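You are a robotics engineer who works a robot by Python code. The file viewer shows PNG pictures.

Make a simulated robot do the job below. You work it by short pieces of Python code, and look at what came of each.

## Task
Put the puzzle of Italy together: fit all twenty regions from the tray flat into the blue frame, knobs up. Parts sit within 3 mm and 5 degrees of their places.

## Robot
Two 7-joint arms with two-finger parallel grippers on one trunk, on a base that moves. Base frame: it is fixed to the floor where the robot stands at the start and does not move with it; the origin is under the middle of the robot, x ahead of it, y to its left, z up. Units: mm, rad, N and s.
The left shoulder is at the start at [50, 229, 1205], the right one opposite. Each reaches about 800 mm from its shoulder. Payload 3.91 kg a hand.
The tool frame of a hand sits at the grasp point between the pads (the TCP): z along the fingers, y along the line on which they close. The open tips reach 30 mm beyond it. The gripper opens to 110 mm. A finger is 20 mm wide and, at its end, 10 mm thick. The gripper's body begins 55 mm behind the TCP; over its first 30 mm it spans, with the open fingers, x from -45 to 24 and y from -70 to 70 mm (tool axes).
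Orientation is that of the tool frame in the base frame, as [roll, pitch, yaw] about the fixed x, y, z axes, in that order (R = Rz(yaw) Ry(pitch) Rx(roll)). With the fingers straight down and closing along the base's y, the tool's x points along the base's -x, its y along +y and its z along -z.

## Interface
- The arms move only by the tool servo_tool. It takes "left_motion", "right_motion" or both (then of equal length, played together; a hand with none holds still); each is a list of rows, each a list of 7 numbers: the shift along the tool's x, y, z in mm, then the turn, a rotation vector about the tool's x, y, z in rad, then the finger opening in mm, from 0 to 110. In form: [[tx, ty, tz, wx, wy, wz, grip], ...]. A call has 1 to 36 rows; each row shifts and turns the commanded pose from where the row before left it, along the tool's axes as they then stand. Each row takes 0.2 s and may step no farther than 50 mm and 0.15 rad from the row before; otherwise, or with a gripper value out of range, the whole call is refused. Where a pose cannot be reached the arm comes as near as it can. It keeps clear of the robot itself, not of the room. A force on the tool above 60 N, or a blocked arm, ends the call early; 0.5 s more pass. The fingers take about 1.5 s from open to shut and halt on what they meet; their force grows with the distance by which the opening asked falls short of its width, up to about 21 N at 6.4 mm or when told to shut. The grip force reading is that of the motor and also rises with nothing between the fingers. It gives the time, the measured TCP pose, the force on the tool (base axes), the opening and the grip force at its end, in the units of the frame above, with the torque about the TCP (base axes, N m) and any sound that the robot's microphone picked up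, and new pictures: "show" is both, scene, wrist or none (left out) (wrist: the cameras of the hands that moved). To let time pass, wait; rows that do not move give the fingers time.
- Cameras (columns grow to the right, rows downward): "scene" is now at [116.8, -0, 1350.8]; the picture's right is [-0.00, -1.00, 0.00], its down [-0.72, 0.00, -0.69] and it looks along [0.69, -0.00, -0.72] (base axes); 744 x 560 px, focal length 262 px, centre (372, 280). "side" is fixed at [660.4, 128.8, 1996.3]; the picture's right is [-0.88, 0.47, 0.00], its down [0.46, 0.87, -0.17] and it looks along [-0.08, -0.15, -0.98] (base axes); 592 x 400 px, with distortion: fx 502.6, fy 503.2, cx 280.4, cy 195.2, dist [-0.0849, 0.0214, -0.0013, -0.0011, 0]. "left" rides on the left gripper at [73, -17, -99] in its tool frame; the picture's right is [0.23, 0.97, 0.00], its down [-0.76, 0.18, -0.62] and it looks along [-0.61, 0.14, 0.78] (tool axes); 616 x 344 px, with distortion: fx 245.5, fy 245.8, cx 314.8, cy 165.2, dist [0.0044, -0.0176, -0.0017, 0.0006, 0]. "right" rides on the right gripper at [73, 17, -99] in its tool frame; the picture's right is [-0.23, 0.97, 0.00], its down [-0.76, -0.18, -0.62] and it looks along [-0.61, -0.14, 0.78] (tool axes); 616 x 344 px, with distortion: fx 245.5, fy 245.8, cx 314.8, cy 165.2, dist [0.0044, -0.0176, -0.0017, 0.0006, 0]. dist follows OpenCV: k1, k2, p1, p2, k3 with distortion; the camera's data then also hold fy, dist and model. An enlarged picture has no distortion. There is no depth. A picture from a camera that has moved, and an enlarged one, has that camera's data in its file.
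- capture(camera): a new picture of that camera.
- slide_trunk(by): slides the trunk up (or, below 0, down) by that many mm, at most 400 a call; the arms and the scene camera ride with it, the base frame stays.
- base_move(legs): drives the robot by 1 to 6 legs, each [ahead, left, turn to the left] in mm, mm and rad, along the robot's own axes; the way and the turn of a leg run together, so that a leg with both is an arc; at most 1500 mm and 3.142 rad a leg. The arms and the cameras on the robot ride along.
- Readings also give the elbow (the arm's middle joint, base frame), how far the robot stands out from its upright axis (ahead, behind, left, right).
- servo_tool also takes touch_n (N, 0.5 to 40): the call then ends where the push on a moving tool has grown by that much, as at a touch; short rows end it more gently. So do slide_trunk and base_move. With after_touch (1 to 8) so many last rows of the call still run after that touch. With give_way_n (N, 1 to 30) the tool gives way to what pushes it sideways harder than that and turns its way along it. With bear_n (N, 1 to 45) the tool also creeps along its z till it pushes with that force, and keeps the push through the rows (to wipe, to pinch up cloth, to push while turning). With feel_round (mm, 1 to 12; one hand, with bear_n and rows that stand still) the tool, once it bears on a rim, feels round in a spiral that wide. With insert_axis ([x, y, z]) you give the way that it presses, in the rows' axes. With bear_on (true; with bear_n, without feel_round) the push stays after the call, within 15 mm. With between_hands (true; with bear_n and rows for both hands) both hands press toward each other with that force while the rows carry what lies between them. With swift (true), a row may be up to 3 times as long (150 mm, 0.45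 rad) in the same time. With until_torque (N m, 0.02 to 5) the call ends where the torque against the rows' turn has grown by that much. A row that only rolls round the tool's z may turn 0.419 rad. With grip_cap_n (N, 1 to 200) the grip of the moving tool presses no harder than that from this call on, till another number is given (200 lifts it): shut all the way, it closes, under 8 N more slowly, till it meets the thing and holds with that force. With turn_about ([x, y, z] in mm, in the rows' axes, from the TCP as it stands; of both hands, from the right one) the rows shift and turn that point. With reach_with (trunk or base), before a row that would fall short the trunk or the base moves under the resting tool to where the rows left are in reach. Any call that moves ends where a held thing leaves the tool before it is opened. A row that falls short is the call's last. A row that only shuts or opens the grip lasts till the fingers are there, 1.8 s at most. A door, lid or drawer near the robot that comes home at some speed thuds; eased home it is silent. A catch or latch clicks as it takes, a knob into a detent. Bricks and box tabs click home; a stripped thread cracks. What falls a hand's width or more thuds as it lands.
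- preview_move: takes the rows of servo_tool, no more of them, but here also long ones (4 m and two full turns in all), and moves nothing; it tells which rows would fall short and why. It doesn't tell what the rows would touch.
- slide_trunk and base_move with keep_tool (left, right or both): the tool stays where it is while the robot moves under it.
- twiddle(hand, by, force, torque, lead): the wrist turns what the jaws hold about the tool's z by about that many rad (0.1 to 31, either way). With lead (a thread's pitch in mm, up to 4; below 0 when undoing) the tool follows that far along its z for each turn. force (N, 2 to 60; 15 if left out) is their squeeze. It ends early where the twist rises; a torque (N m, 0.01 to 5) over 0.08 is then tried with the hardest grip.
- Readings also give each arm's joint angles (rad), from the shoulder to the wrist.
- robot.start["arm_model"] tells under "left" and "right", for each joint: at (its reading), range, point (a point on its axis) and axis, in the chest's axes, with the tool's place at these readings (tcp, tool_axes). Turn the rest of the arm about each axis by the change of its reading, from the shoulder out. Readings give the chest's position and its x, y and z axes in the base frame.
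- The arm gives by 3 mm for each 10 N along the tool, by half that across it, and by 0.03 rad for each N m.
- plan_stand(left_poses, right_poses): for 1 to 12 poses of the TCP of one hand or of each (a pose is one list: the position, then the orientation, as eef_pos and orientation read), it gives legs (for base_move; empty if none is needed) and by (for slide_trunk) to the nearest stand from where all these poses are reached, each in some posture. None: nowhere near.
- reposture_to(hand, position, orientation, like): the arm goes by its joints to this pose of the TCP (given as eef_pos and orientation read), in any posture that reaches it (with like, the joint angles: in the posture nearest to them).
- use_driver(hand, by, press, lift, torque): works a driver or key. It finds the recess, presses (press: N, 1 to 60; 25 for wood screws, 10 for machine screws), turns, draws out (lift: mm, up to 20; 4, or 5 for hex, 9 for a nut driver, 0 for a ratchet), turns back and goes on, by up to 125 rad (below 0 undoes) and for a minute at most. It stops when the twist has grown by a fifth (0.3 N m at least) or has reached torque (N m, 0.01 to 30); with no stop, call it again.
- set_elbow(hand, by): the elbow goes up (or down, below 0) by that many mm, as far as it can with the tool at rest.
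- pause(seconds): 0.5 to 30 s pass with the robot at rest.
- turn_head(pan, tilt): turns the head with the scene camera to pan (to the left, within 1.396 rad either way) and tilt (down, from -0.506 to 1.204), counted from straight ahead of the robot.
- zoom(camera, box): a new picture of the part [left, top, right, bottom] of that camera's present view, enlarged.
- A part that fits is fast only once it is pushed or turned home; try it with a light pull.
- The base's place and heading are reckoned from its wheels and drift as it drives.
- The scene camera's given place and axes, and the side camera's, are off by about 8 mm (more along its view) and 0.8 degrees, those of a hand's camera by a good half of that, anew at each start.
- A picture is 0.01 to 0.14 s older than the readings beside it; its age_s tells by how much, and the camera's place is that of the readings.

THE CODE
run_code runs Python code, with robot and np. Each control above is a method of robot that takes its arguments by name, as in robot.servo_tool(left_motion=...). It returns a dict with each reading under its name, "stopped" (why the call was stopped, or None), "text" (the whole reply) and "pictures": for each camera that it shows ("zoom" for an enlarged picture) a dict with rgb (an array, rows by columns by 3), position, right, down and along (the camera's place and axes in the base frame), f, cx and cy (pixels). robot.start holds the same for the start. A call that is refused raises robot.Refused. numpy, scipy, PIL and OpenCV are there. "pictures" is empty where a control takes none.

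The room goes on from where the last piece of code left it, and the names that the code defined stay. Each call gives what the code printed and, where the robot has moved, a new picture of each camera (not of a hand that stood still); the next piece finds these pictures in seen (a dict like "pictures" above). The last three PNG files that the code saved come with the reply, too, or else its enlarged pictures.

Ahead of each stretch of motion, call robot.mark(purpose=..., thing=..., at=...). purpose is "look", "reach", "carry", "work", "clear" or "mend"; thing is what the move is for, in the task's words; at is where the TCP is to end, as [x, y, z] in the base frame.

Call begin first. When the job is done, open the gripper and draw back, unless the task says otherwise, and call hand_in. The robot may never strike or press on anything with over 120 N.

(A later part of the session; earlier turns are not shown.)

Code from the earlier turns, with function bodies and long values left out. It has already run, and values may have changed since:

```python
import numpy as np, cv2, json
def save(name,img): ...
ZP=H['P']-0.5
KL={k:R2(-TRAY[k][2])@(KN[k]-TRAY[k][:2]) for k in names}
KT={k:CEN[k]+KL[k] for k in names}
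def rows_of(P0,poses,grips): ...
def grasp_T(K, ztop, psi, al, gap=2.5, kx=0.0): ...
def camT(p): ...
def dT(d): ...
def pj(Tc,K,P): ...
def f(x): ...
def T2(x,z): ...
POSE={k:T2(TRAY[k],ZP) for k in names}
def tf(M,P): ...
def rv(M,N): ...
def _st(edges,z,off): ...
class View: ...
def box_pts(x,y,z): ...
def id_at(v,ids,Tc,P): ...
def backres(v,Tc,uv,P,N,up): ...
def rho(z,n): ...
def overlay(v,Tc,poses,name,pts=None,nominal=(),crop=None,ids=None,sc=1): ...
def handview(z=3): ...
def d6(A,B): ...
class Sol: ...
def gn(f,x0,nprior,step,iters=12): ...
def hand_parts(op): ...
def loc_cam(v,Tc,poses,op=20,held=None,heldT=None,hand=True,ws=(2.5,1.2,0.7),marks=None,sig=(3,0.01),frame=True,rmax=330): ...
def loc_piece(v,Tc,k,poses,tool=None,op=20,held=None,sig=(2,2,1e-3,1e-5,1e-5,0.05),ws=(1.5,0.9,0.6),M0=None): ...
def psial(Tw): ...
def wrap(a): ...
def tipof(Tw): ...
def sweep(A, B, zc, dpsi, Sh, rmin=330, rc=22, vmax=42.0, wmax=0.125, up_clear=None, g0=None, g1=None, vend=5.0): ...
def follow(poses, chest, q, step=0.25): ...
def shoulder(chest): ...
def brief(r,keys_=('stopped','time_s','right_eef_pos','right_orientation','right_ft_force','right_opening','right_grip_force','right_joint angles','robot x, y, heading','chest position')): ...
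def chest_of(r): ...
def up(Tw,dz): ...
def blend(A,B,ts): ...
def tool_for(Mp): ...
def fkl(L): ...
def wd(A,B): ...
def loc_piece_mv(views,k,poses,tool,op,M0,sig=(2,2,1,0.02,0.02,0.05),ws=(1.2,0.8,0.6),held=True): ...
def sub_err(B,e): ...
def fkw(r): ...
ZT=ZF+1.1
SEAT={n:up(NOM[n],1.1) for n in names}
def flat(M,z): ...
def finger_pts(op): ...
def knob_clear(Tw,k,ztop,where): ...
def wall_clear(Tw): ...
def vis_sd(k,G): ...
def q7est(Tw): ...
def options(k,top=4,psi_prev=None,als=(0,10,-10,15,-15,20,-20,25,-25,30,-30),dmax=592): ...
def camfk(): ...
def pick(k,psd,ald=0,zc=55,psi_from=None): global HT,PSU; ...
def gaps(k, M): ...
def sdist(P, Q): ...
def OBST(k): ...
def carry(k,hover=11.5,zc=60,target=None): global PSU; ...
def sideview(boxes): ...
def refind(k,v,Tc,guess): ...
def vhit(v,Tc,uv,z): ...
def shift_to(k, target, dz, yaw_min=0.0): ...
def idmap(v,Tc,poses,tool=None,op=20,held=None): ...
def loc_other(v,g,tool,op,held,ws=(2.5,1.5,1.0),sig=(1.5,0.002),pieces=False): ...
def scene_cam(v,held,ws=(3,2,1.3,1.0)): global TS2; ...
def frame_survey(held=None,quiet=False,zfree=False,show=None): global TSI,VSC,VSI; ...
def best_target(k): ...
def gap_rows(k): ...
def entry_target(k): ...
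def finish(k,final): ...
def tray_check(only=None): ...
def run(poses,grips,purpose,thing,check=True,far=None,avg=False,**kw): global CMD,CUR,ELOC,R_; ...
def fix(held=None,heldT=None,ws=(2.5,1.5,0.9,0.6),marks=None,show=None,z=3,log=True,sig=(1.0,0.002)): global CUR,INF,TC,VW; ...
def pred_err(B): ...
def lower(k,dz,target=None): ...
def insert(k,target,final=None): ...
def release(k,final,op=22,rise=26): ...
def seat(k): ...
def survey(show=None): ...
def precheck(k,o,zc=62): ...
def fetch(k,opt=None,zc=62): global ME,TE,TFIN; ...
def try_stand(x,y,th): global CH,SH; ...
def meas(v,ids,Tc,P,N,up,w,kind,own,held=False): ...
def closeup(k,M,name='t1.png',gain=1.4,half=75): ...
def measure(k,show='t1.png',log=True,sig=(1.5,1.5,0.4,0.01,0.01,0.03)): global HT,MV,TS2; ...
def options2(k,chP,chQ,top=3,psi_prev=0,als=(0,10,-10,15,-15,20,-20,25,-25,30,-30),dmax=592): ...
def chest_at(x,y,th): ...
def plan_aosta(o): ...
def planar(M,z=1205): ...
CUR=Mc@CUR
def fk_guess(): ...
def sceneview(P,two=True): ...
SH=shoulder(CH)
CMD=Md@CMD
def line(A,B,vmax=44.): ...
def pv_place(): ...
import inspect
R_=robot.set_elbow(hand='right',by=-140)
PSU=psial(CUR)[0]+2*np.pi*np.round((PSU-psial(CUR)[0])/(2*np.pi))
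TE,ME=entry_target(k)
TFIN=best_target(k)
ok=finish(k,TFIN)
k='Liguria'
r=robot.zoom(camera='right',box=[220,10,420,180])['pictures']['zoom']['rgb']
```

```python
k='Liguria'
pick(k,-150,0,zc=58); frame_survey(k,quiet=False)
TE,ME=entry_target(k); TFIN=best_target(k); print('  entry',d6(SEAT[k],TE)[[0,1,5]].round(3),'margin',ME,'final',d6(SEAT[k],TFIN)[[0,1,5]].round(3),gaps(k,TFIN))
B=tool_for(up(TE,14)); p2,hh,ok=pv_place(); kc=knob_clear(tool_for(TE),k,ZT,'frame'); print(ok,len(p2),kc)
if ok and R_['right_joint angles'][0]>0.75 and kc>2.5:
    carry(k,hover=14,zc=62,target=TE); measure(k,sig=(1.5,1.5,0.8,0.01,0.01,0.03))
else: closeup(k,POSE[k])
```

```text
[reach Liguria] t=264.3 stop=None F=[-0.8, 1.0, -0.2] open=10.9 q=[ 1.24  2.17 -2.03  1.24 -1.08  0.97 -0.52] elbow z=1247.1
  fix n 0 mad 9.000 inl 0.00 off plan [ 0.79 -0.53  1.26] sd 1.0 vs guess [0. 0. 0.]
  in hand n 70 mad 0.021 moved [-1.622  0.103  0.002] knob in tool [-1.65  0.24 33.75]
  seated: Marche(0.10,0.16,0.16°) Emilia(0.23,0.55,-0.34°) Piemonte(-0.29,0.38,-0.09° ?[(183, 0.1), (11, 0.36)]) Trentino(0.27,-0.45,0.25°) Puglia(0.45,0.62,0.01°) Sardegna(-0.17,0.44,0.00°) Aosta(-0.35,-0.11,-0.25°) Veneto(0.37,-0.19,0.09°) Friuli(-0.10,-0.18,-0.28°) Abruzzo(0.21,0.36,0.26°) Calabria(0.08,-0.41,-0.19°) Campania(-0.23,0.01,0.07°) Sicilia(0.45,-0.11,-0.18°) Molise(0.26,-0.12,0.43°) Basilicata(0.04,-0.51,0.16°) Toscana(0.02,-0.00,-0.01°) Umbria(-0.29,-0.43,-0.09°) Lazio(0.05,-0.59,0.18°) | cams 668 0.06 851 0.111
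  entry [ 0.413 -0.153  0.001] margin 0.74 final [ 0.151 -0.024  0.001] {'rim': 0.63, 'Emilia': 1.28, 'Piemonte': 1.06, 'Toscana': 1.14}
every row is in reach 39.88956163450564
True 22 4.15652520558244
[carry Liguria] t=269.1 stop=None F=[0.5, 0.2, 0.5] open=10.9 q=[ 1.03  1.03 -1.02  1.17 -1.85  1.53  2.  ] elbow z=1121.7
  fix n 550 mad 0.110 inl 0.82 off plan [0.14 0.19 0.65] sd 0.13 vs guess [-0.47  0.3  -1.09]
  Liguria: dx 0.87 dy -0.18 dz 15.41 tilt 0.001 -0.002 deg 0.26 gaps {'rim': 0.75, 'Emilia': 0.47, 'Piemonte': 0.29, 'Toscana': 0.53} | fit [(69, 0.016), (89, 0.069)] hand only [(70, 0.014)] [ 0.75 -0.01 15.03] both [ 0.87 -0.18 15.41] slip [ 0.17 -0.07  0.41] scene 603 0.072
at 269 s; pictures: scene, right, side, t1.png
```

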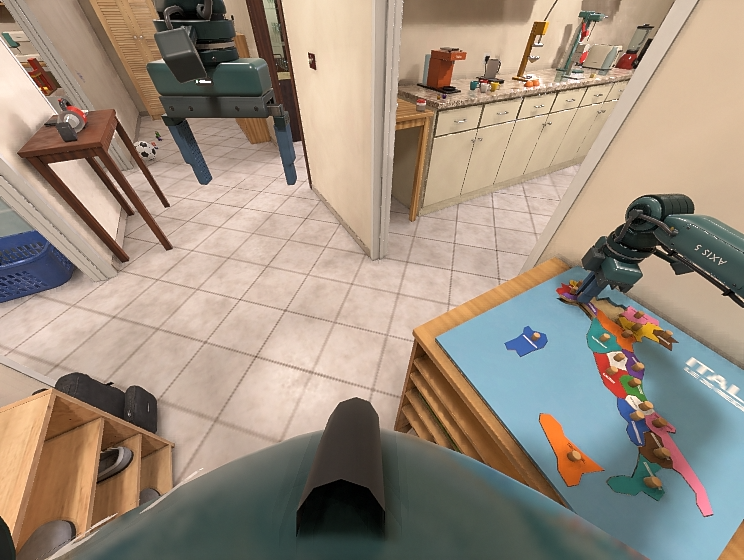

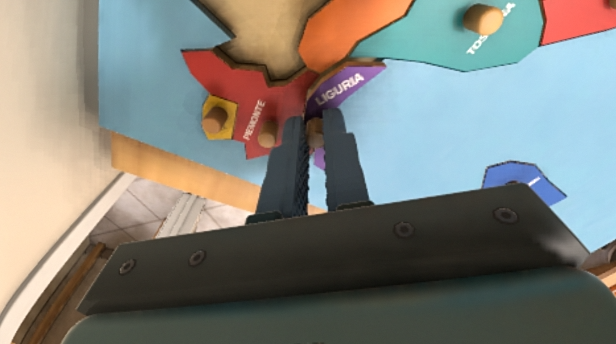

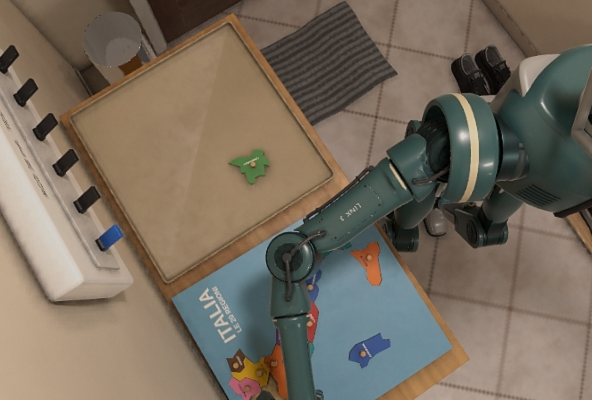

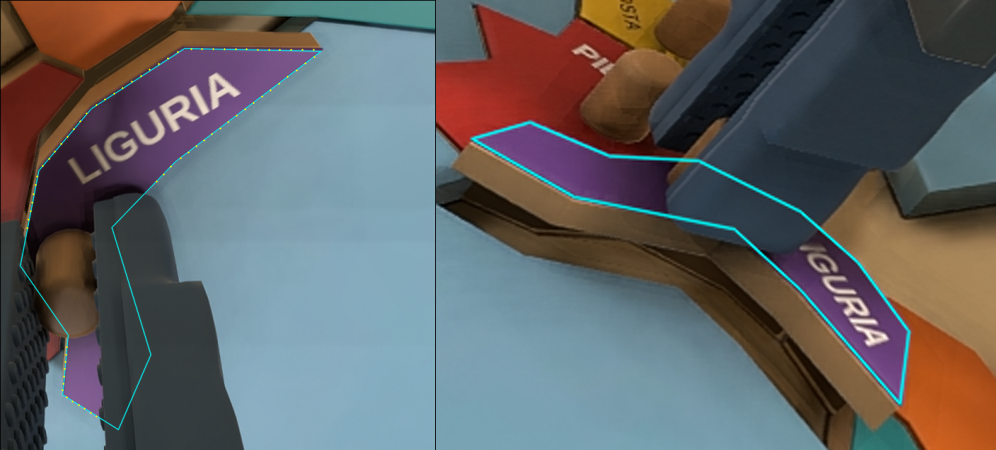

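```python
print(d6(SEAT['Piemonte'],POSE['Piemonte']).round(3))
ok=seat(k); print(ok)
if ok: print(tray_check())
```

```text
[-0.02  -0.079  0.     0.     0.     0.   ]
[carry Liguria] t=271.0 stop=None F=[0.4, -0.2, 0.8] open=10.9
  fix n 483 mad 0.106 inl 0.83 off plan [-0.66 -0.1   0.93] sd 0.11 vs guess [-0.03  0.13 -1.07]
  Liguria: dx -0.39 dy -0.07 dz 1.83 tilt -0.003 0.004 deg 0.36 gaps {'rim': -0.02, 'Emilia': 1.61, 'Piemonte': 1.37, 'Toscana': 1.22} | fit [(68, 0.036), (48, 0.099)] hand only [(68, 0.022)] [-0.49  0.09  1.57] both [-0.39 -0.07  1.83] slip [-0.03  0.24  0.05] scene 497 0.062
NOT SEATED
False
at 271 s; pictures: scene, right, side, t1.png
```

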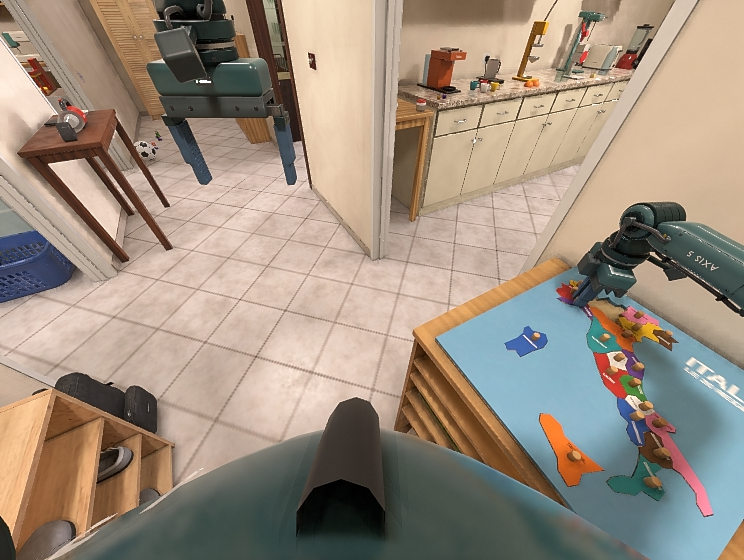

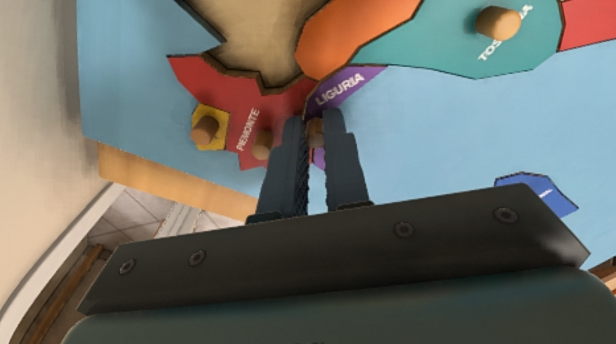

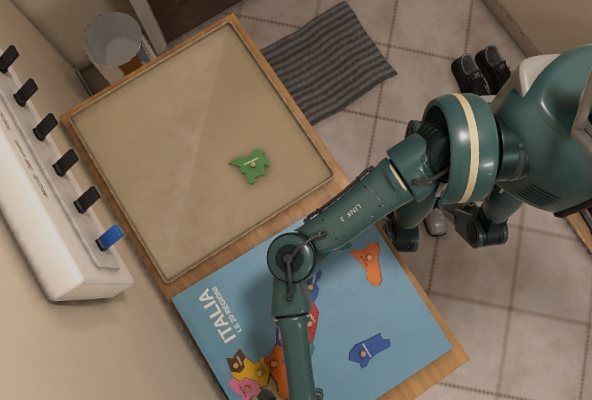

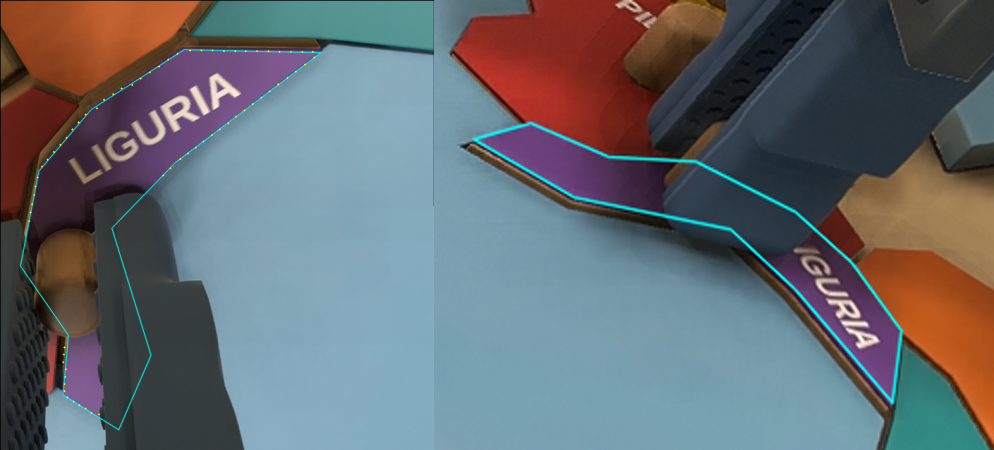

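```python
release(k,TFIN); survey(); print(tray_check()); frame_survey(quiet=False)
k='Lombardia'
for o in options(k,8,psi_prev=PSU): print(o,precheck(k,o,58))
print(np.degrees(PSU))
r=robot.zoom(camera='right',box=[200,10,440,180])['pictures']['zoom']['rgb']; save('t1.png',r)
```

```text
[clear Liguria] t=273.0 stop=None F=[0.6, 0.4, -0.3] open=22.1
  fix n 647 mad 0.117 inl 0.82 off plan [ 0.21 -0.68 -0.68] sd 0.12 vs guess [ 0.98  0.09 -0.29]
  tray: moved? [] hidden []
[]
  seated: Marche(0.14,0.11,0.11°) Emilia(0.18,0.45,-0.27°) Piemonte(-0.38,0.40,-0.06°) Trentino(0.29,-0.46,0.30°) Puglia(0.51,0.65,-0.05°) Liguria(-0.45,-0.33,-0.24°) Sardegna(-0.26,0.45,0.00°) Aosta(-0.38,0.06,-0.04° ?[(26, 0.076), (0, 0)]) Veneto(0.40,-0.17,0.11°) Friuli(-0.04,-0.14,-0.33°) Abruzzo(0.21,0.40,0.09°) Calabria(0.10,-0.42,-0.21°) Campania(-0.28,0.06,-0.03°) Sicilia(0.44,-0.06,-0.18°) Molise(0.26,-0.14,0.48°) Basilicata(0.04,-0.44,0.02°) Toscana(0.06,-0.00,-0.02°) Umbria(-0.28,-0.41,-0.23°) Lazio(0.01,-0.60,0.23°) | cams 632 0.062 311 0.094
(np.float64(2.19), -150, -10, {'d': [346.0, 559.0], 'az': [-109.0, -32.0], 'q7': [-0.3, 2.0], 'wall': 27, 'knob': np.float64(35.1), 'vis': np.float64(0.1)}) (False, ('right hand would fall short: row 21, 22 (row 21: joint 1 at its end (1 is at the shoulder); short by 26.0 mm and 0.0 rad; another posture of the arm reaches the last pose; with reach_with the robot looks for a place from which the rows are in reach)', 21, 21, 27))
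(np.float64(2.44), -160, -10, {'d': [340.0, 565.0], 'az': [-108.0, -32.0], 'q7': [-0.1, 2.2], 'wall': 24, 'knob': np.float64(38.0), 'vis': np.float64(0.11)}) (False, ('right hand would fall short: row 20, 21, 22 (row 20: joint 1 at its end (1 is at the shoulder); short by 8.0 mm and 0.017 rad; another posture of the arm reaches the last pose; with reach_with the robot looks for a place from which the rows are in reach)', 21, 21, 24))
(np.float64(2.51), -150, -15, {'d': [342.0, 559.0], 'az': [-112.0, -30.0], 'q7': [-0.3, 2.0], 'wall': 30, 'knob': np.float64(34.9), 'vis': np.float64(0.1)}) (np.True_, ('every row is in reach', 21, 22, 30))
(np.float64(2.65), -140, -10, {'d': [352.0, 552.0], 'az': [-109.0, -32.0], 'q7': [-0.4, 1.9], 'wall': 16, 'knob': np.float64(33.1), 'vis': np.float64(0.1)}) (np.True_, ('every row is in reach', 21, 21, 16))
(np.float64(2.69), -140, -15, {'d': [351.0, 550.0], 'az': [-112.0, -30.0], 'q7': [-0.5, 1.9], 'wall': 25, 'knob': np.float64(32.9), 'vis': np.float64(0.1)}) (np.True_, ('every row is in reach', 21, 22, 22))
(np.float64(2.76), -170, -10, {'d': [335.0, 571.0], 'az': [-108.0, -32.0], 'q7': [0.1, 2.3], 'wall': 20, 'knob': np.float64(35.7), 'vis': np.float64(0.11)}) (np.True_, ('every row is in reach', 21, 21, 20))
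(np.float64(2.77), -160, -15, {'d': [334.0, 568.0], 'az': [-111.0, -30.0], 'q7': [-0.1, 2.2], 'wall': 27, 'knob': np.float64(37.8), 'vis': np.float64(0.11)}) (np.True_, ('every row is in reach', 21, 22, 27))
(np.float64(2.93), -140, -20, {'d': [352.0, 548.0], 'az': [-115.0, -28.0], 'q7': [-0.6, 1.9], 'wall': 35, 'knob': np.float64(32.9), 'vis': np.float64(0.1)}) (np.True_, ('every row is in reach', 22, 22, 21))
-225.28374514579167
at 273 s; pictures: scene, right, side, t1.png
```

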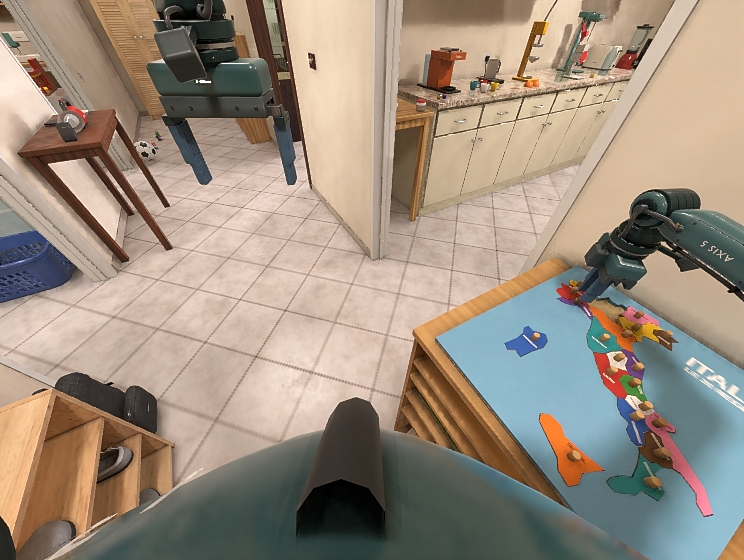

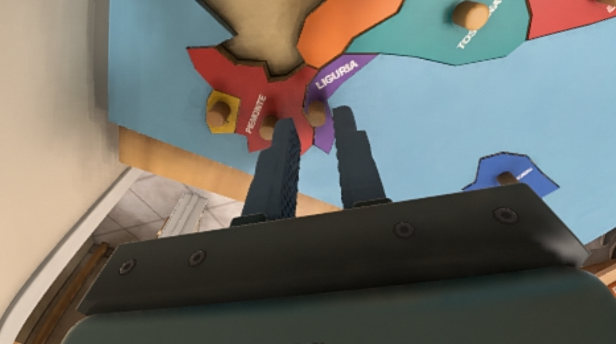

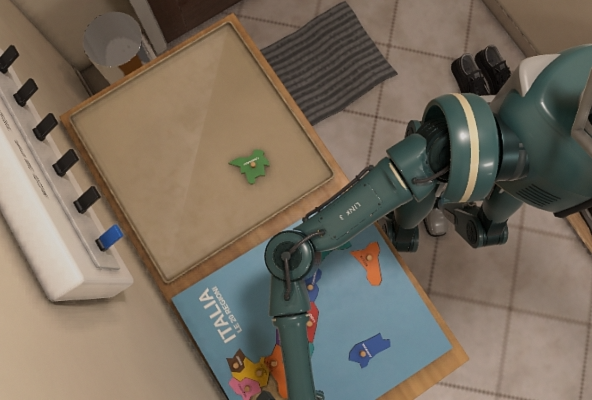

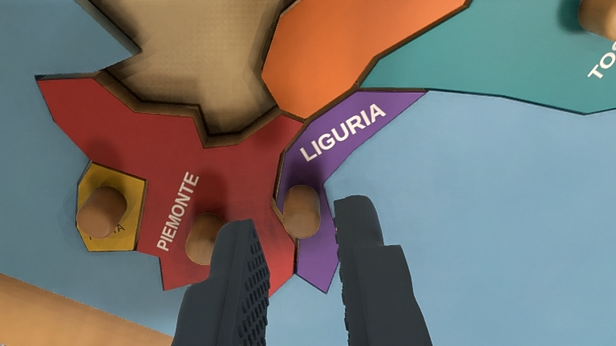

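```python
k='Lombardia'
def prechk2(k,psd,ald,rm1,rm2,zc=58,far=True):
    psi=np.radians(psd); al=np.radians(ald); turn=-np.arctan2(POSE[k][1,0],POSE[k][0,0])
    G=grasp_T(tf(POSE[k],KL[k])[:2],ZP,psi,al); Pl=grasp_T(KT[k],ZT,psi+turn,al)
    p0=psial(CUR)[0]; p0+=2*np.pi*np.round((PSU-p0)/(2*np.pi))
    p1,_=sweep(CUR,G,ZP+zc,psi-p0,SH,rc=20,rmin=rm1); p2,_=sweep(G,Pl,ZP+zc+4,turn,SH,rmin=rm2)
    sel=p1[1:-1:2]+[p1[-1]]+p2[1:-1:2]+[p2[-1]]; e=wd(CMD,CUR)
    if far:
        F=Pl.copy(); F[:3,3]+=[-40,90,0]; sel=sel+[F]
    r=robot.preview_move(right_motion=rows_of(CMD,[sub_err(B,e) for B in sel],[26]*len(sel)))
    return r,len(sel),round(min(wall_clear(B) for B in p1+p2))
r,n,w=prechk2(k,-150,-15,330,330); print(r)
for al in (-10,-15,-20,-25):
    print(al,[(ps,)+(lambda r:(r[0]['text'][:9] if 'every' in r[0]['text'] else r[0]['text'][29:75],r[1],r[2]))(prechk2(k,ps,al,330,330)) for ps in (-140,-150,-160,-170)])
print(tf(POSE[k],KL[k]), np.degrees(-np.arctan2(POSE[k][1,0],POSE[k][0,0])), SH)
am=robot.start['arm_model']['right']; print(am)
```

```text
{'stopped': None, 'text': 'every row is in reach', 'every row is in reach': '', 'pictures': {}}
-10 [(-140, 'every row', 23, 16), (-150, 'row 21, 22, 23 (row 21: joint 1 at its end (1 ', 23, 27), (-160, 'row 20, 21, 22, 23 (row 20: joint 1 at its end', 23, 24), (-170, 'every row', 23, 20)]
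-15 [(-140, 'every row', 23, 22), (-150, 'every row', 23, 30), (-160, 'every row', 23, 27), (-170, 'every row', 23, 23)]
-20 [(-140, 'every row', 23, 21), (-150, 'every row', 23, 30), (-160, 'every row', 23, 29), (-170, 'row 23 (row 23: the arm is stretched; short by', 23, 26)]
-25 [(-140, 'every row', 23, 9), (-150, 'every row', 23, 19), (-160, 'every row', 23, 32), (-170, 'row 23 (row 23: the arm is stretched; short by', 23, 28)]
[ 584.82022764 -136.00602667  864.66051221] -83.56301648628317 [ 315.25318761   66.22677582 1205.        ]
{'at': [1.64201, 0.74176, -1.11317, 1.97083, -1.30603, 2.00992, -1.8408], 'range': [[-1.15192, 2.96706], [-0.40143, 2.56563], [-2.56563, 2.56563], [0.03491, 2.51327], [-2.86234, 2.86234], [-2.00713, 2.00713], [-3.00197, 3.00197]], 'point': [[50.0, -164.6, 0.0], [50.0, -229.0, 0.0], [118.4, -291.8, 4.9], [289.4, -425.2, 25.9], [330.6, -348.8, 71.5], [379.9, -170.8, 158.2], [379.9, -170.8, 103.2]], 'axis': [[0.0, -1.0, 0.0], [0.0711, 0.0, -0.9975], [0.7354, -0.6756, 0.0524], [-0.3616, -0.3258, 0.8736], [0.2414, 0.8723, 0.4252], [-0.9638, 0.2667, 0.0], [0.0, 0.0, -1.0]], 'slides': [False, False, False, False, False, False, False], 'tcp': [379.9, -170.8, -31.8], 'tool_axes': [[-1.0, 0.0, 0.0], [0.0, 1.0, 0.0], [0.0, 0.0, -1.0]]}
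at 273 s; pictures: scene, side
```

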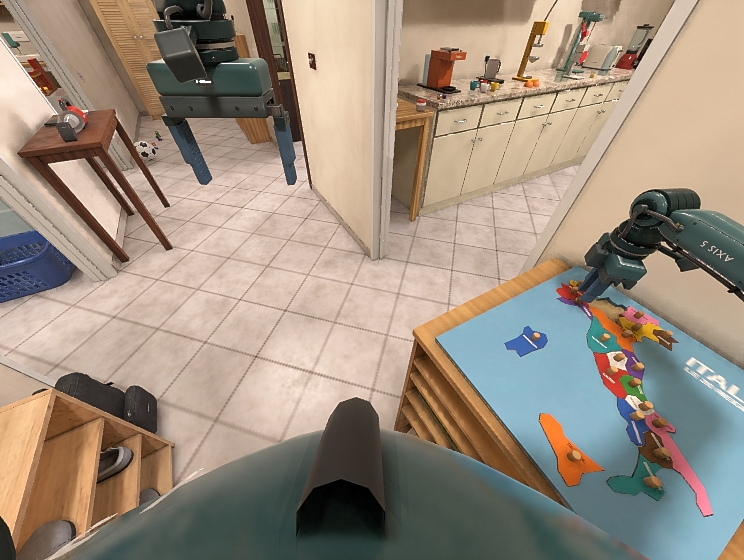

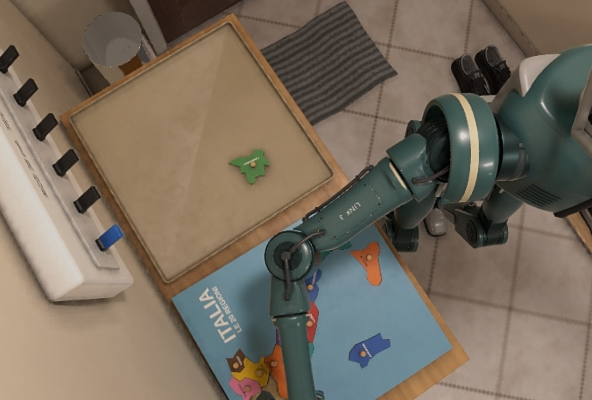

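```python
print(precheck(k,(0,-150,-17),58))
pick(k,-150,-17,zc=58); frame_survey(k,quiet=False)
TE,ME=entry_target(k); TFIN=best_target(k); print('  entry',d6(SEAT[k],TE)[[0,1,5]].round(3),'margin',ME,'final',d6(SEAT[k],TFIN)[[0,1,5]].round(3),gaps(k,TFIN))
B=tool_for(up(TE,14)); p2,hh,ok=pv_place(); kc=knob_clear(tool_for(TE),k,ZT,'frame'); print(ok,len(p2),kc)
closeup(k,POSE[k])
```

```text
(np.True_, ('every row is in reach', 21, 22, 32))
[reach Lombardia] t=278.4 stop=None F=[-0.1, 0.4, -0.4] open=10.2 q=[ 0.8   2.49 -2.22  2.08 -0.22  0.09 -1.26] elbow z=1360.6
  fix n 10 mad 0.012 inl 1.00 off plan [ 1.38 -1.1   1.37] sd 0.8 vs guess [-0.18  0.15  0.22]
  in hand n 123 mad 0.065 moved [-1.845 -0.46  -0.003] knob in tool [-4.67  0.15 35.36]
  seated: Marche(0.09,0.16,0.18°) Emilia(0.21,0.54,-0.34°) Piemonte(-0.35,0.35,-0.07° ?[(173, 0.109), (11, 0.358)]) Trentino(0.24,-0.44,0.27°) Puglia(0.46,0.61,0.01°) Liguria(-0.38,-0.18,-0.17°) Sardegna(-0.19,0.42,-0.01°) Aosta(-0.44,-0.10,-0.27°) Veneto(0.34,-0.18,0.10°) Friuli(-0.12,-0.16,-0.28°) Abruzzo(0.21,0.35,0.25°) Calabria(0.08,-0.41,-0.19°) Campania(-0.22,0.02,0.08°) Sicilia(0.45,-0.11,-0.17°) Molise(0.25,-0.13,0.43°) Basilicata(0.03,-0.53,0.11°) Toscana(-0.02,0.00,0.02°) Umbria(-0.31,-0.44,-0.09°) Lazio(0.04,-0.58,0.19°) | cams 635 0.059 840 0.11
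  entry [-0.089  0.023 -0.002] margin 0.6 final [-0.052 -0.006 -0.001] {'rim': 0.63, 'Emilia': 0.55, 'Piemonte': 1.25, 'Trentino': 1.5, 'Veneto': 1.3}
every row is in reach 31.387702918513583
True 21 33.777828128015045
at 278 s; pictures: scene, right, side, t1.png
```

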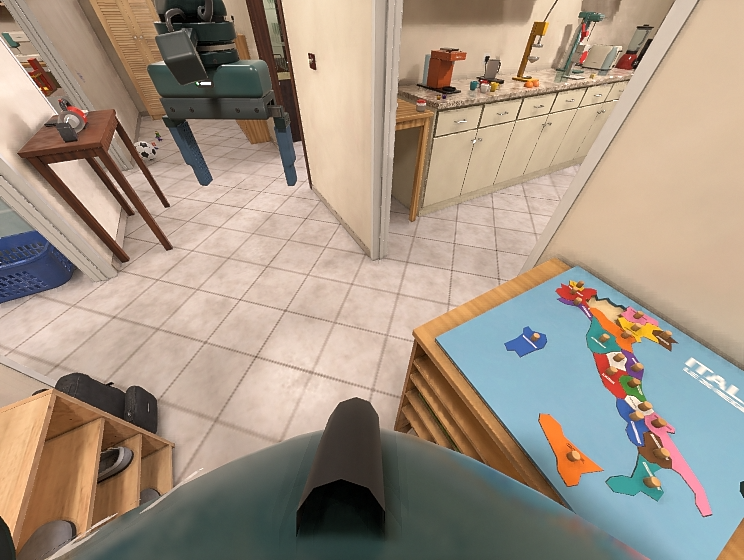

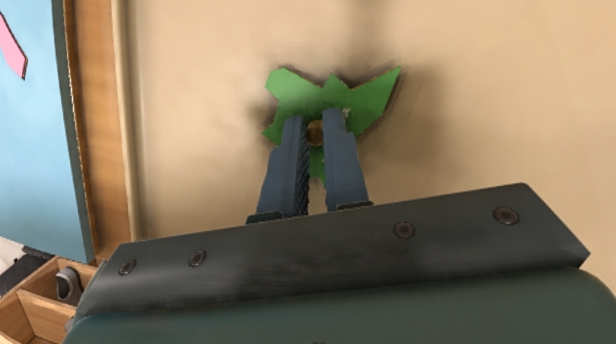

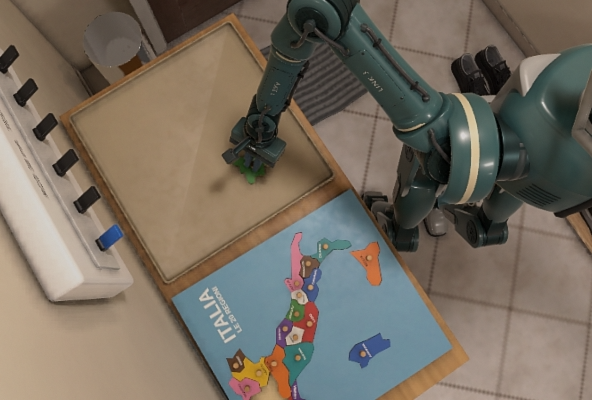

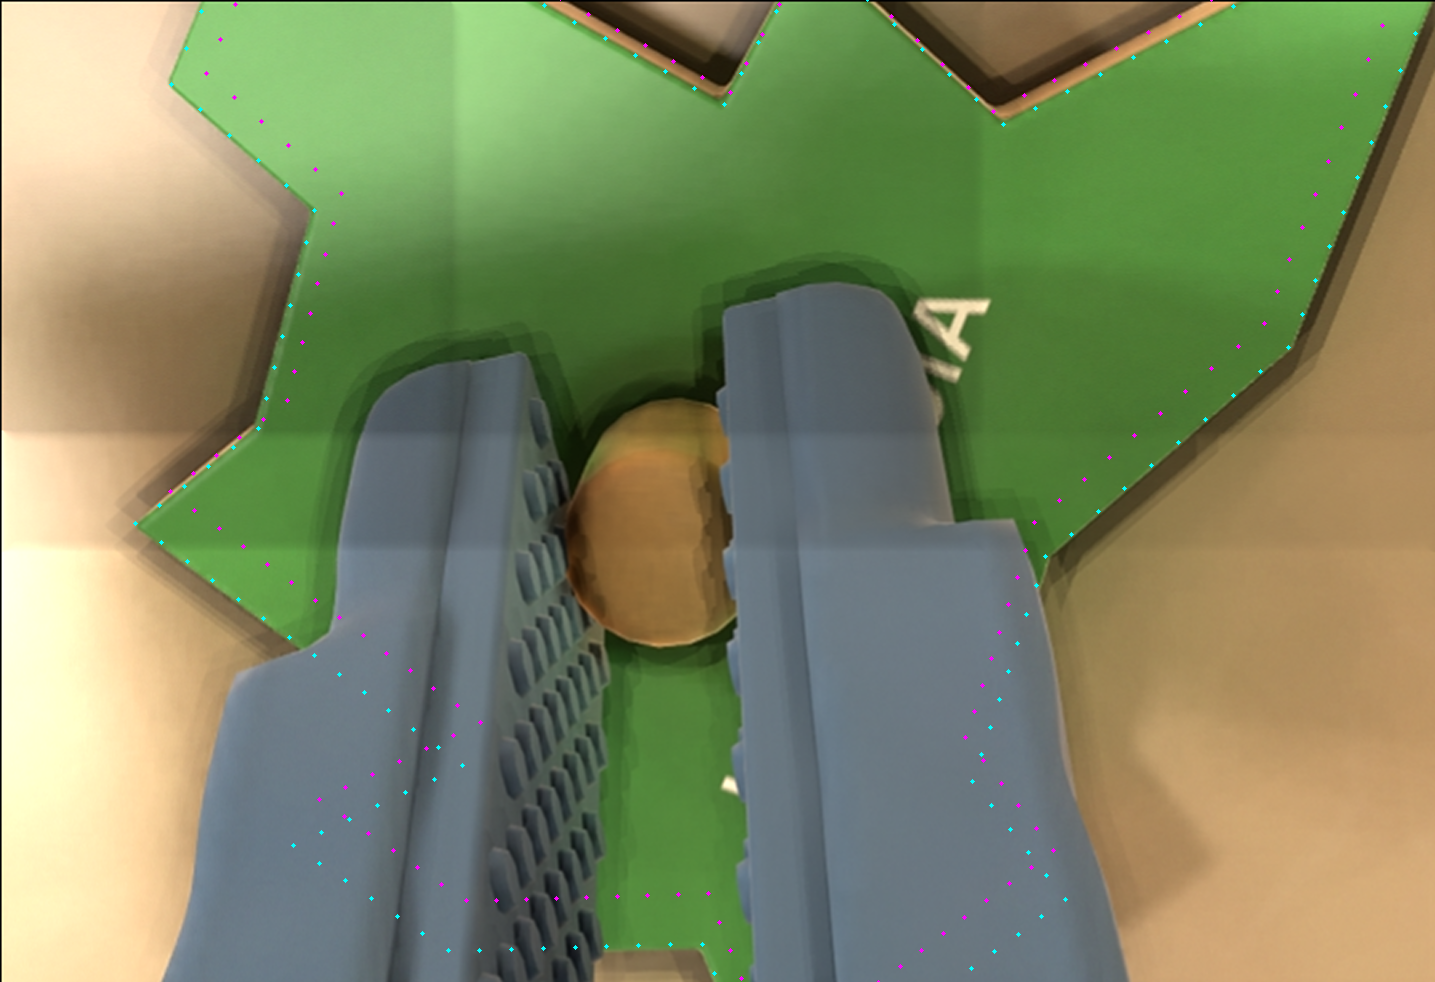

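```python
src=inspect.getsource(sweep).replace('def sweep(','def sweepb(').replace('vend=5.)','vend=5.,bow0=0)').replace('np.arange(0,400,10.)','np.arange(bow0,400,10.)')
exec(src)
dps=wrap(psial(B)[0]-psial(CUR)[0]); print(np.degrees(dps)); e=wd(CMD,CUR)
F=tool_for(TE); F2=F.copy(); F2[:3,3]+=[-40,90,0]
for bow in (0,20,40,60,80,100):
    res=[]
    for vm in (42,36,30):
        for zc in (58,62,70):
            p,hh=sweepb(CUR,B,ZP+zc,dps,SH,bow0=bow,vmax=vm); pp=p+[F,F2]
            t=robot.preview_move(right_motion=rows_of(CMD,[sub_err(x,e) for x in pp],[0]*len(pp)))['text']
            res.append('ok' if 'every row' in t else t[29:60])
    print(bow,len(p),round(min(wall_clear(x) for x in p)),res)
save('t1.png',seen['side']['rgb'])
```

```text
-83.50636751945304
0 26 31 ['row 19, 20, 21, 22, 23 (row 19:', 'row 19, 20, 21, 22, 23 (row 19:', 'row 20, 21, 22, 23, 24 (row 20:', 'row 20, 21, 22, 23, 24 (row 20:', 'row 21, 22, 23, 24, 25 (row 21:', 'row 21, 22, 23, 24, 25 (row 21:', 'row 23, 24, 25, 26, 27 (row 23:', 'row 23, 24, 25, 26, 27 (row 23:', 'row 24, 25, 26, 27, 28 (row 24:']
20 26 31 ['row 19, 20, 21, 22, 23 (row 19:', 'row 19, 20, 21, 22, 23 (row 19:', 'row 20, 21, 22, 23, 24 (row 20:', 'row 20, 21, 22, 23, 24 (row 20:', 'row 21, 22, 23, 24, 25 (row 21:', 'row 21, 22, 23, 24, 25 (row 21:', 'row 23, 24, 25, 26, 27 (row 23:', 'row 23, 24, 25, 26, 27 (row 23:', 'row 24, 25, 26, 27, 28 (row 24:']
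40 26 31 ['row 19, 20, 21, 22, 23 (row 19:', 'row 19, 20, 21, 22, 23 (row 19:', 'row 20, 21, 22, 23, 24 (row 20:', 'row 20, 21, 22, 23, 24 (row 20:', 'row 21, 22, 23, 24, 25 (row 21:', 'row 21, 22, 23, 24, 25 (row 21:', 'row 23, 24, 25, 26, 27 (row 23:', 'row 23, 24, 25, 26, 27 (row 23:', 'row 24, 25, 26, 27, 28 (row 24:']
60 26 31 ['row 19, 20, 21, 22, 23 (row 19:', 'row 19, 20, 21, 22, 23 (row 19:', 'row 20, 21, 22, 23, 24 (row 20:', 'row 20, 21, 22, 23, 24 (row 20:', 'row 21, 22, 23, 24, 25 (row 21:', 'row 21, 22, 23, 24, 25 (row 21:', 'row 23, 24, 25, 26, 27 (row 23:', 'row 23, 24, 25, 26, 27 (row 23:', 'row 24, 25, 26, 27, 28 (row 24:']
80 26 29 ['row 19, 20, 21, 22, 23 (row 19:', 'row 19, 20, 21, 22, 23 (row 19:', 'row 20, 21, 22, 23, 24 (row 20:', 'row 21, 22, 23, 24, 25 (row 21:', 'row 21, 22, 23, 24, 25 (row 21:', 'row 21, 22, 23, 24, 25 (row 21:', 'row 23, 24, 25, 26, 27 (row 23:', 'row 23, 24, 25, 26, 27 (row 23:', 'row 24, 25, 26, 27, 28 (row 24:']
100 26 18 ['row 20, 21, 22, 23, 24 (row 20:', 'row 20, 21, 22, 23, 24 (row 20:', 'row 20, 21, 22, 23, 24 (row 20:', 'row 21, 22, 23, 24, 25 (row 21:', 'row 21, 22, 23, 24, 25 (row 21:', 'row 22, 23, 24, 25, 26 (row 22:', 'row 23, 24, 25, 26, 27 (row 23:', 'row 24, 25, 26, 27, 28 (row 24:', 'row 24, 25, 26, 27, 28 (row 24:']
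at 278 s; pictures: scene, side, t1.png
```

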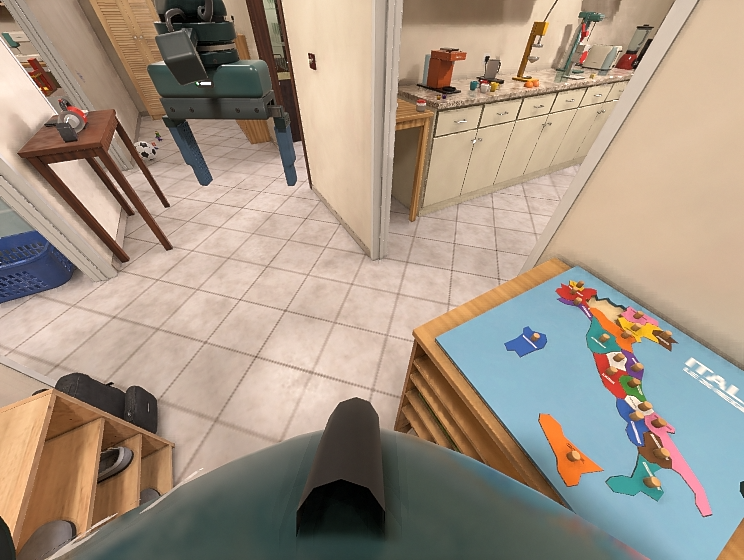

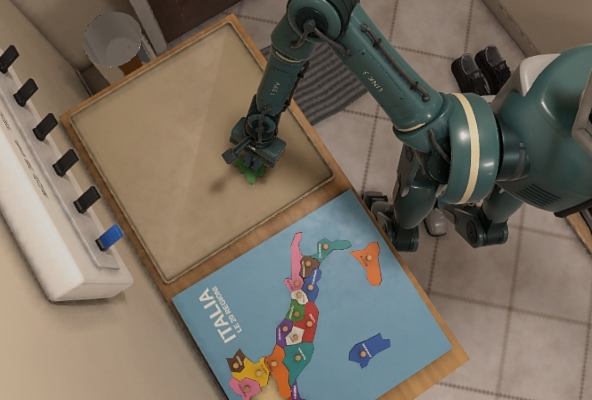

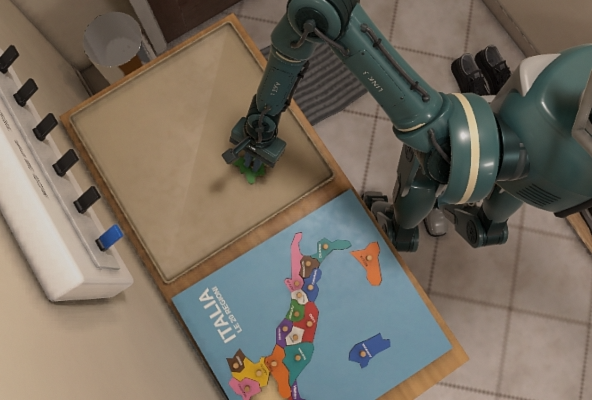

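```python
for bow in (-60,-40,-20,0,20,40):
    res=[]
    for vm in (42,36,30):
        for zc in (58,62,70):
            p,hh=sweepb(CUR,B,ZP+zc,dps,SH,bow0=bow,vmax=vm,rmin=100); pp=p+[F,F2]
            t=robot.preview_move(right_motion=rows_of(CMD,[sub_err(x,e) for x in pp],[0]*len(pp)))['text']
            res.append('ok' if 'every row' in t else t[29:36]+t[t.find(': ',30):][:18])
    print(bow,len(p),round(min(wall_clear(x) for x in p)),round(min(np.linalg.norm(x[:3,3]-190*x[:3,2]-SH) for x in p)),res)
save('t1.png',seen['side']['rgb'][:100,:100])
```

```text
-60 25 31 237 ['ok', 'ok', 'row 9, : joint 2, 5 at it', 'ok', 'ok', 'row 10,: joint 2, 5 at it', 'ok', 'ok', 'row 10,: joint 2, 5 at it']
-40 25 31 253 ['ok', 'ok', 'ok', 'ok', 'ok', 'ok', 'ok', 'ok', 'ok']
-20 25 31 269 ['ok', 'ok', 'ok', 'ok', 'ok', 'ok', 'ok', 'ok', 'ok']
0 25 31 284 ['ok', 'ok', 'ok', 'ok', 'ok', 'ok', 'ok', 'ok', 'ok']
20 25 31 299 ['ok', 'ok', 'ok', 'ok', 'ok', 'ok', 'ok', 'ok', 'ok']
40 25 31 312 ['ok', 'ok', 'ok', 'ok', 'ok', 'ok', 'ok', 'ok', 'ok']
at 278 s; pictures: scene, side, t1.png
```

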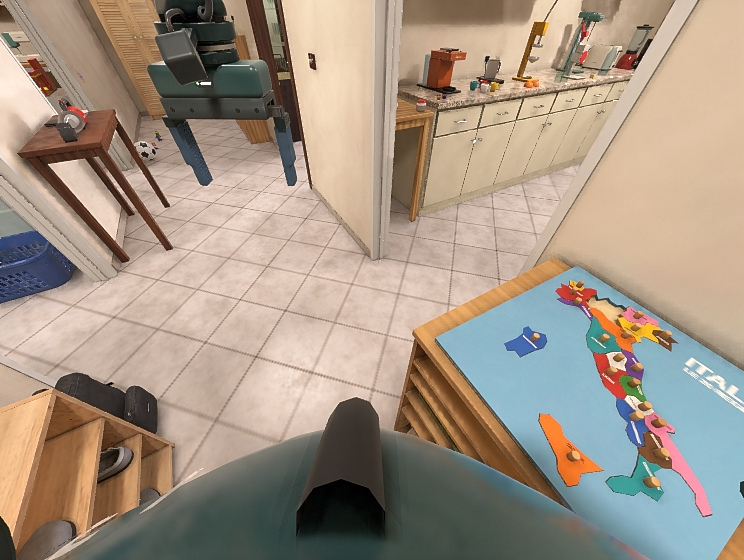

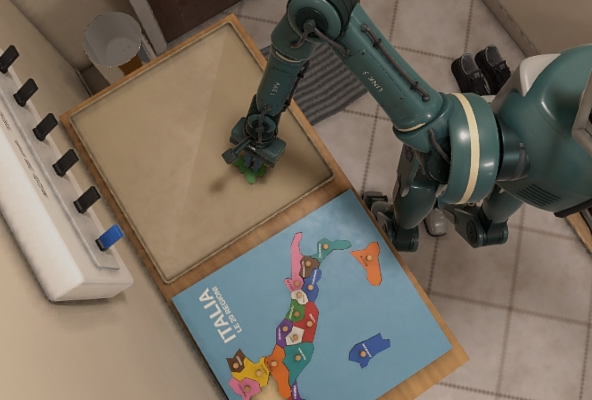

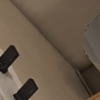

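```python
p,hh=sweepb(CUR,B,ZP+62,dps,SH,bow0=-5,vmax=40,rmin=100)
run(p,0,'carry',k,far=hh); PSU+=dps
assert not R_['stopped']
measure(k,sig=(1.5,1.5,0.8,0.01,0.01,0.03))
```

```text
[carry Lombardia] t=284.1 stop=None F=[0.8, -0.1, -0.8] open=10.6 q=[ 0.99  0.92 -0.86  1.    0.89 -1.69 -1.12] elbow z=1107.4
  fix n 643 mad 0.095 inl 0.96 off plan [-0.1  -0.25 -0.34] sd 0.18 vs guess [-0.22  0.26 -0.63]
  Lombardia: dx 0.09 dy -0.36 dz 14.14 tilt 0.007 -0.012 deg 0.33 gaps {'rim': 0.42, 'Emilia': 0.07, 'Piemonte': 1.6, 'Trentino': 1.17, 'Veneto': 1.02} | fit [(123, 0.029), (157, 0.11)] hand only [(123, 0.028)] [ 0.16 -0.34 14.29] both [ 0.09 -0.36 14.14] slip [ 0.3  -0.16  0.64] scene 541 0.08
at 284 s; pictures: scene, right, side, t1.png
```

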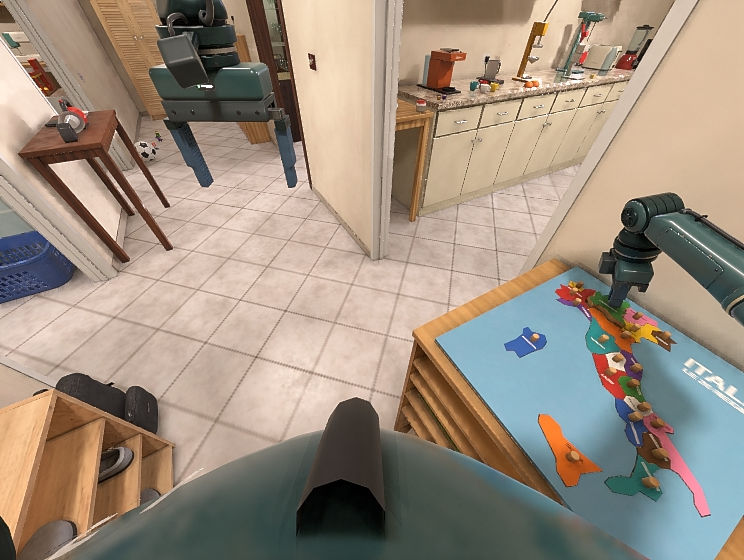

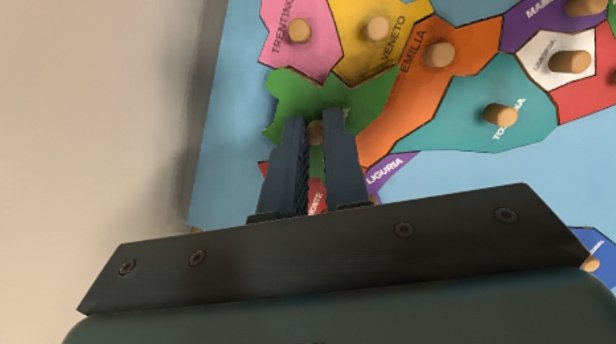

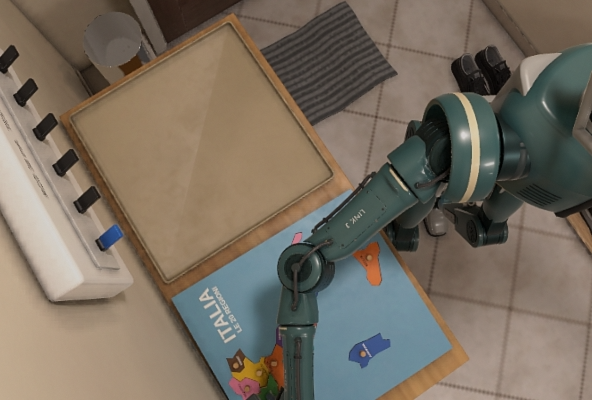

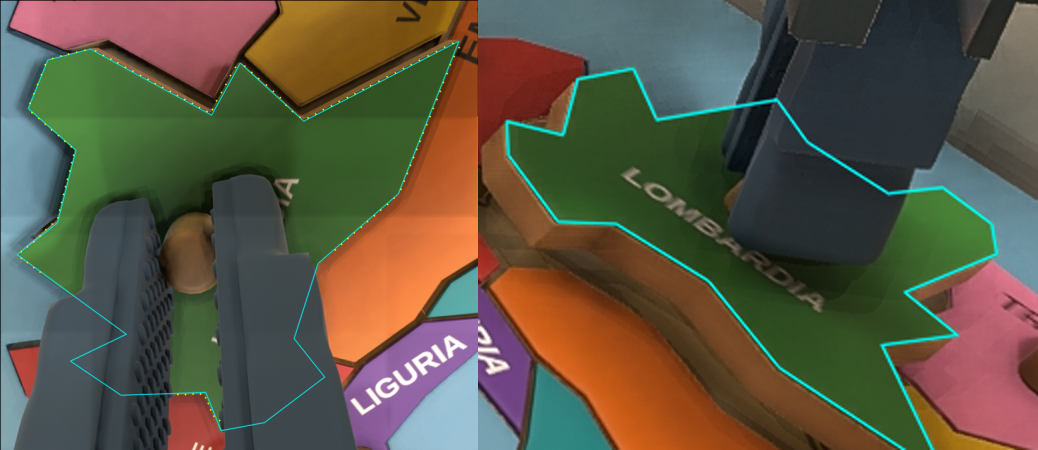

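```python
e=wd(CMD,CUR); pp=[shift_to(k,TE,10.3),shift_to(k,TFIN,0),up(shift_to(k,TFIN,0),26)]
print(robot.preview_move(right_motion=rows_of(CMD,[sub_err(x,e) for x in pp],[0]*3))['text'])
lower(k,10.5,TE); measure(k,log=False,sig=(1.5,1.5,0.6,0.01,0.01,0.03))
```

```text
every row is in reach
[carry Lombardia] t=284.8 stop=None F=[-0.6, -0.2, 0.4] open=10.6
  fix n 599 mad 0.093 inl 0.96 off plan [ 0.43 -0.53  1.01] sd 0.17 vs guess [-0.1   0.33 -0.2 ]
  Lombardia: dx 0.32 dy -0.49 dz 11.44 tilt 0.004 -0.013 deg -0.18 gaps {'rim': -0.05, 'Emilia': 0.4, 'Piemonte': 1.21, 'Trentino': 1.0, 'Veneto': 0.91} | fit [(123, 0.024), (156, 0.113)] hand only [(123, 0.026)] [ 0.35 -0.55 11.82] both [ 0.32 -0.49 11.44] slip [ 0.01 -0.04  0.3 ] scene 552 0.077
at 285 s; pictures: scene, side, t1.png
```

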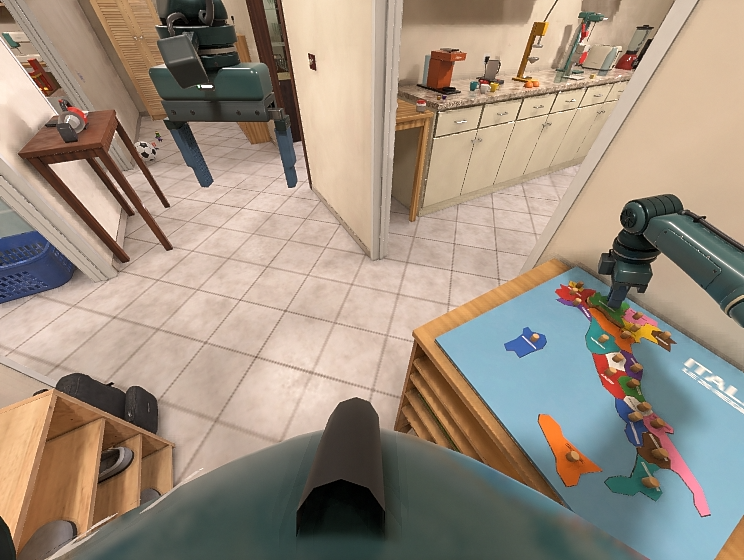

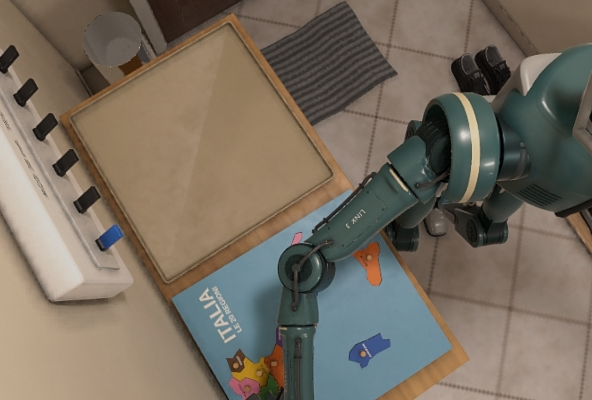

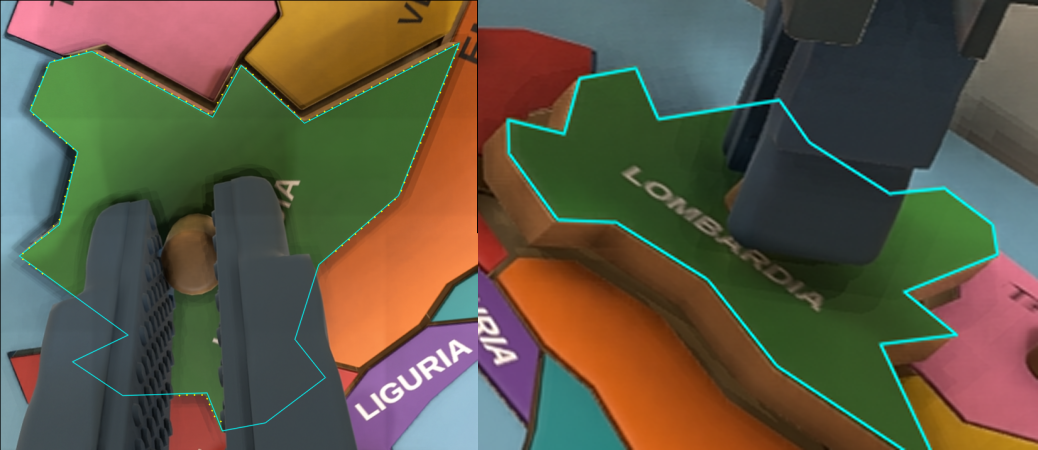

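```python
insert(k,TE,TFIN); d=measure(k,log=False); print(R_['right_moment'],R_['right_joint angles'])
```

```text
[carry Lombardia] t=286.5 stop=None F=[-0.4, 0.4, -0.3] open=10.6
  fix n 602 mad 0.076 inl 0.93 off plan [-0.35 -0.3   0.35] sd 0.15 vs guess [-0.22 -0.18 -0.44]
  Lombardia: dx -0.39 dy -0.46 dz 1.41 tilt 0.010 -0.006 deg -0.08 gaps {'rim': 0.59, 'Emilia': 0.03, 'Piemonte': 1.62, 'Trentino': 1.17, 'Veneto': 0.77} | fit [(123, 0.05), (81, 0.086)] hand only [(123, 0.038)] [-0.39 -0.35  0.97] both [-0.39 -0.46  1.41] slip [ 0.03 -0.04  0.07] scene 494 0.082
[-0.02, 0.0, 0.01] [0.97, 0.901, -0.864, 0.976, 0.888, -1.665, -1.11]
at 287 s; pictures: scene, right, side, t1.png
```

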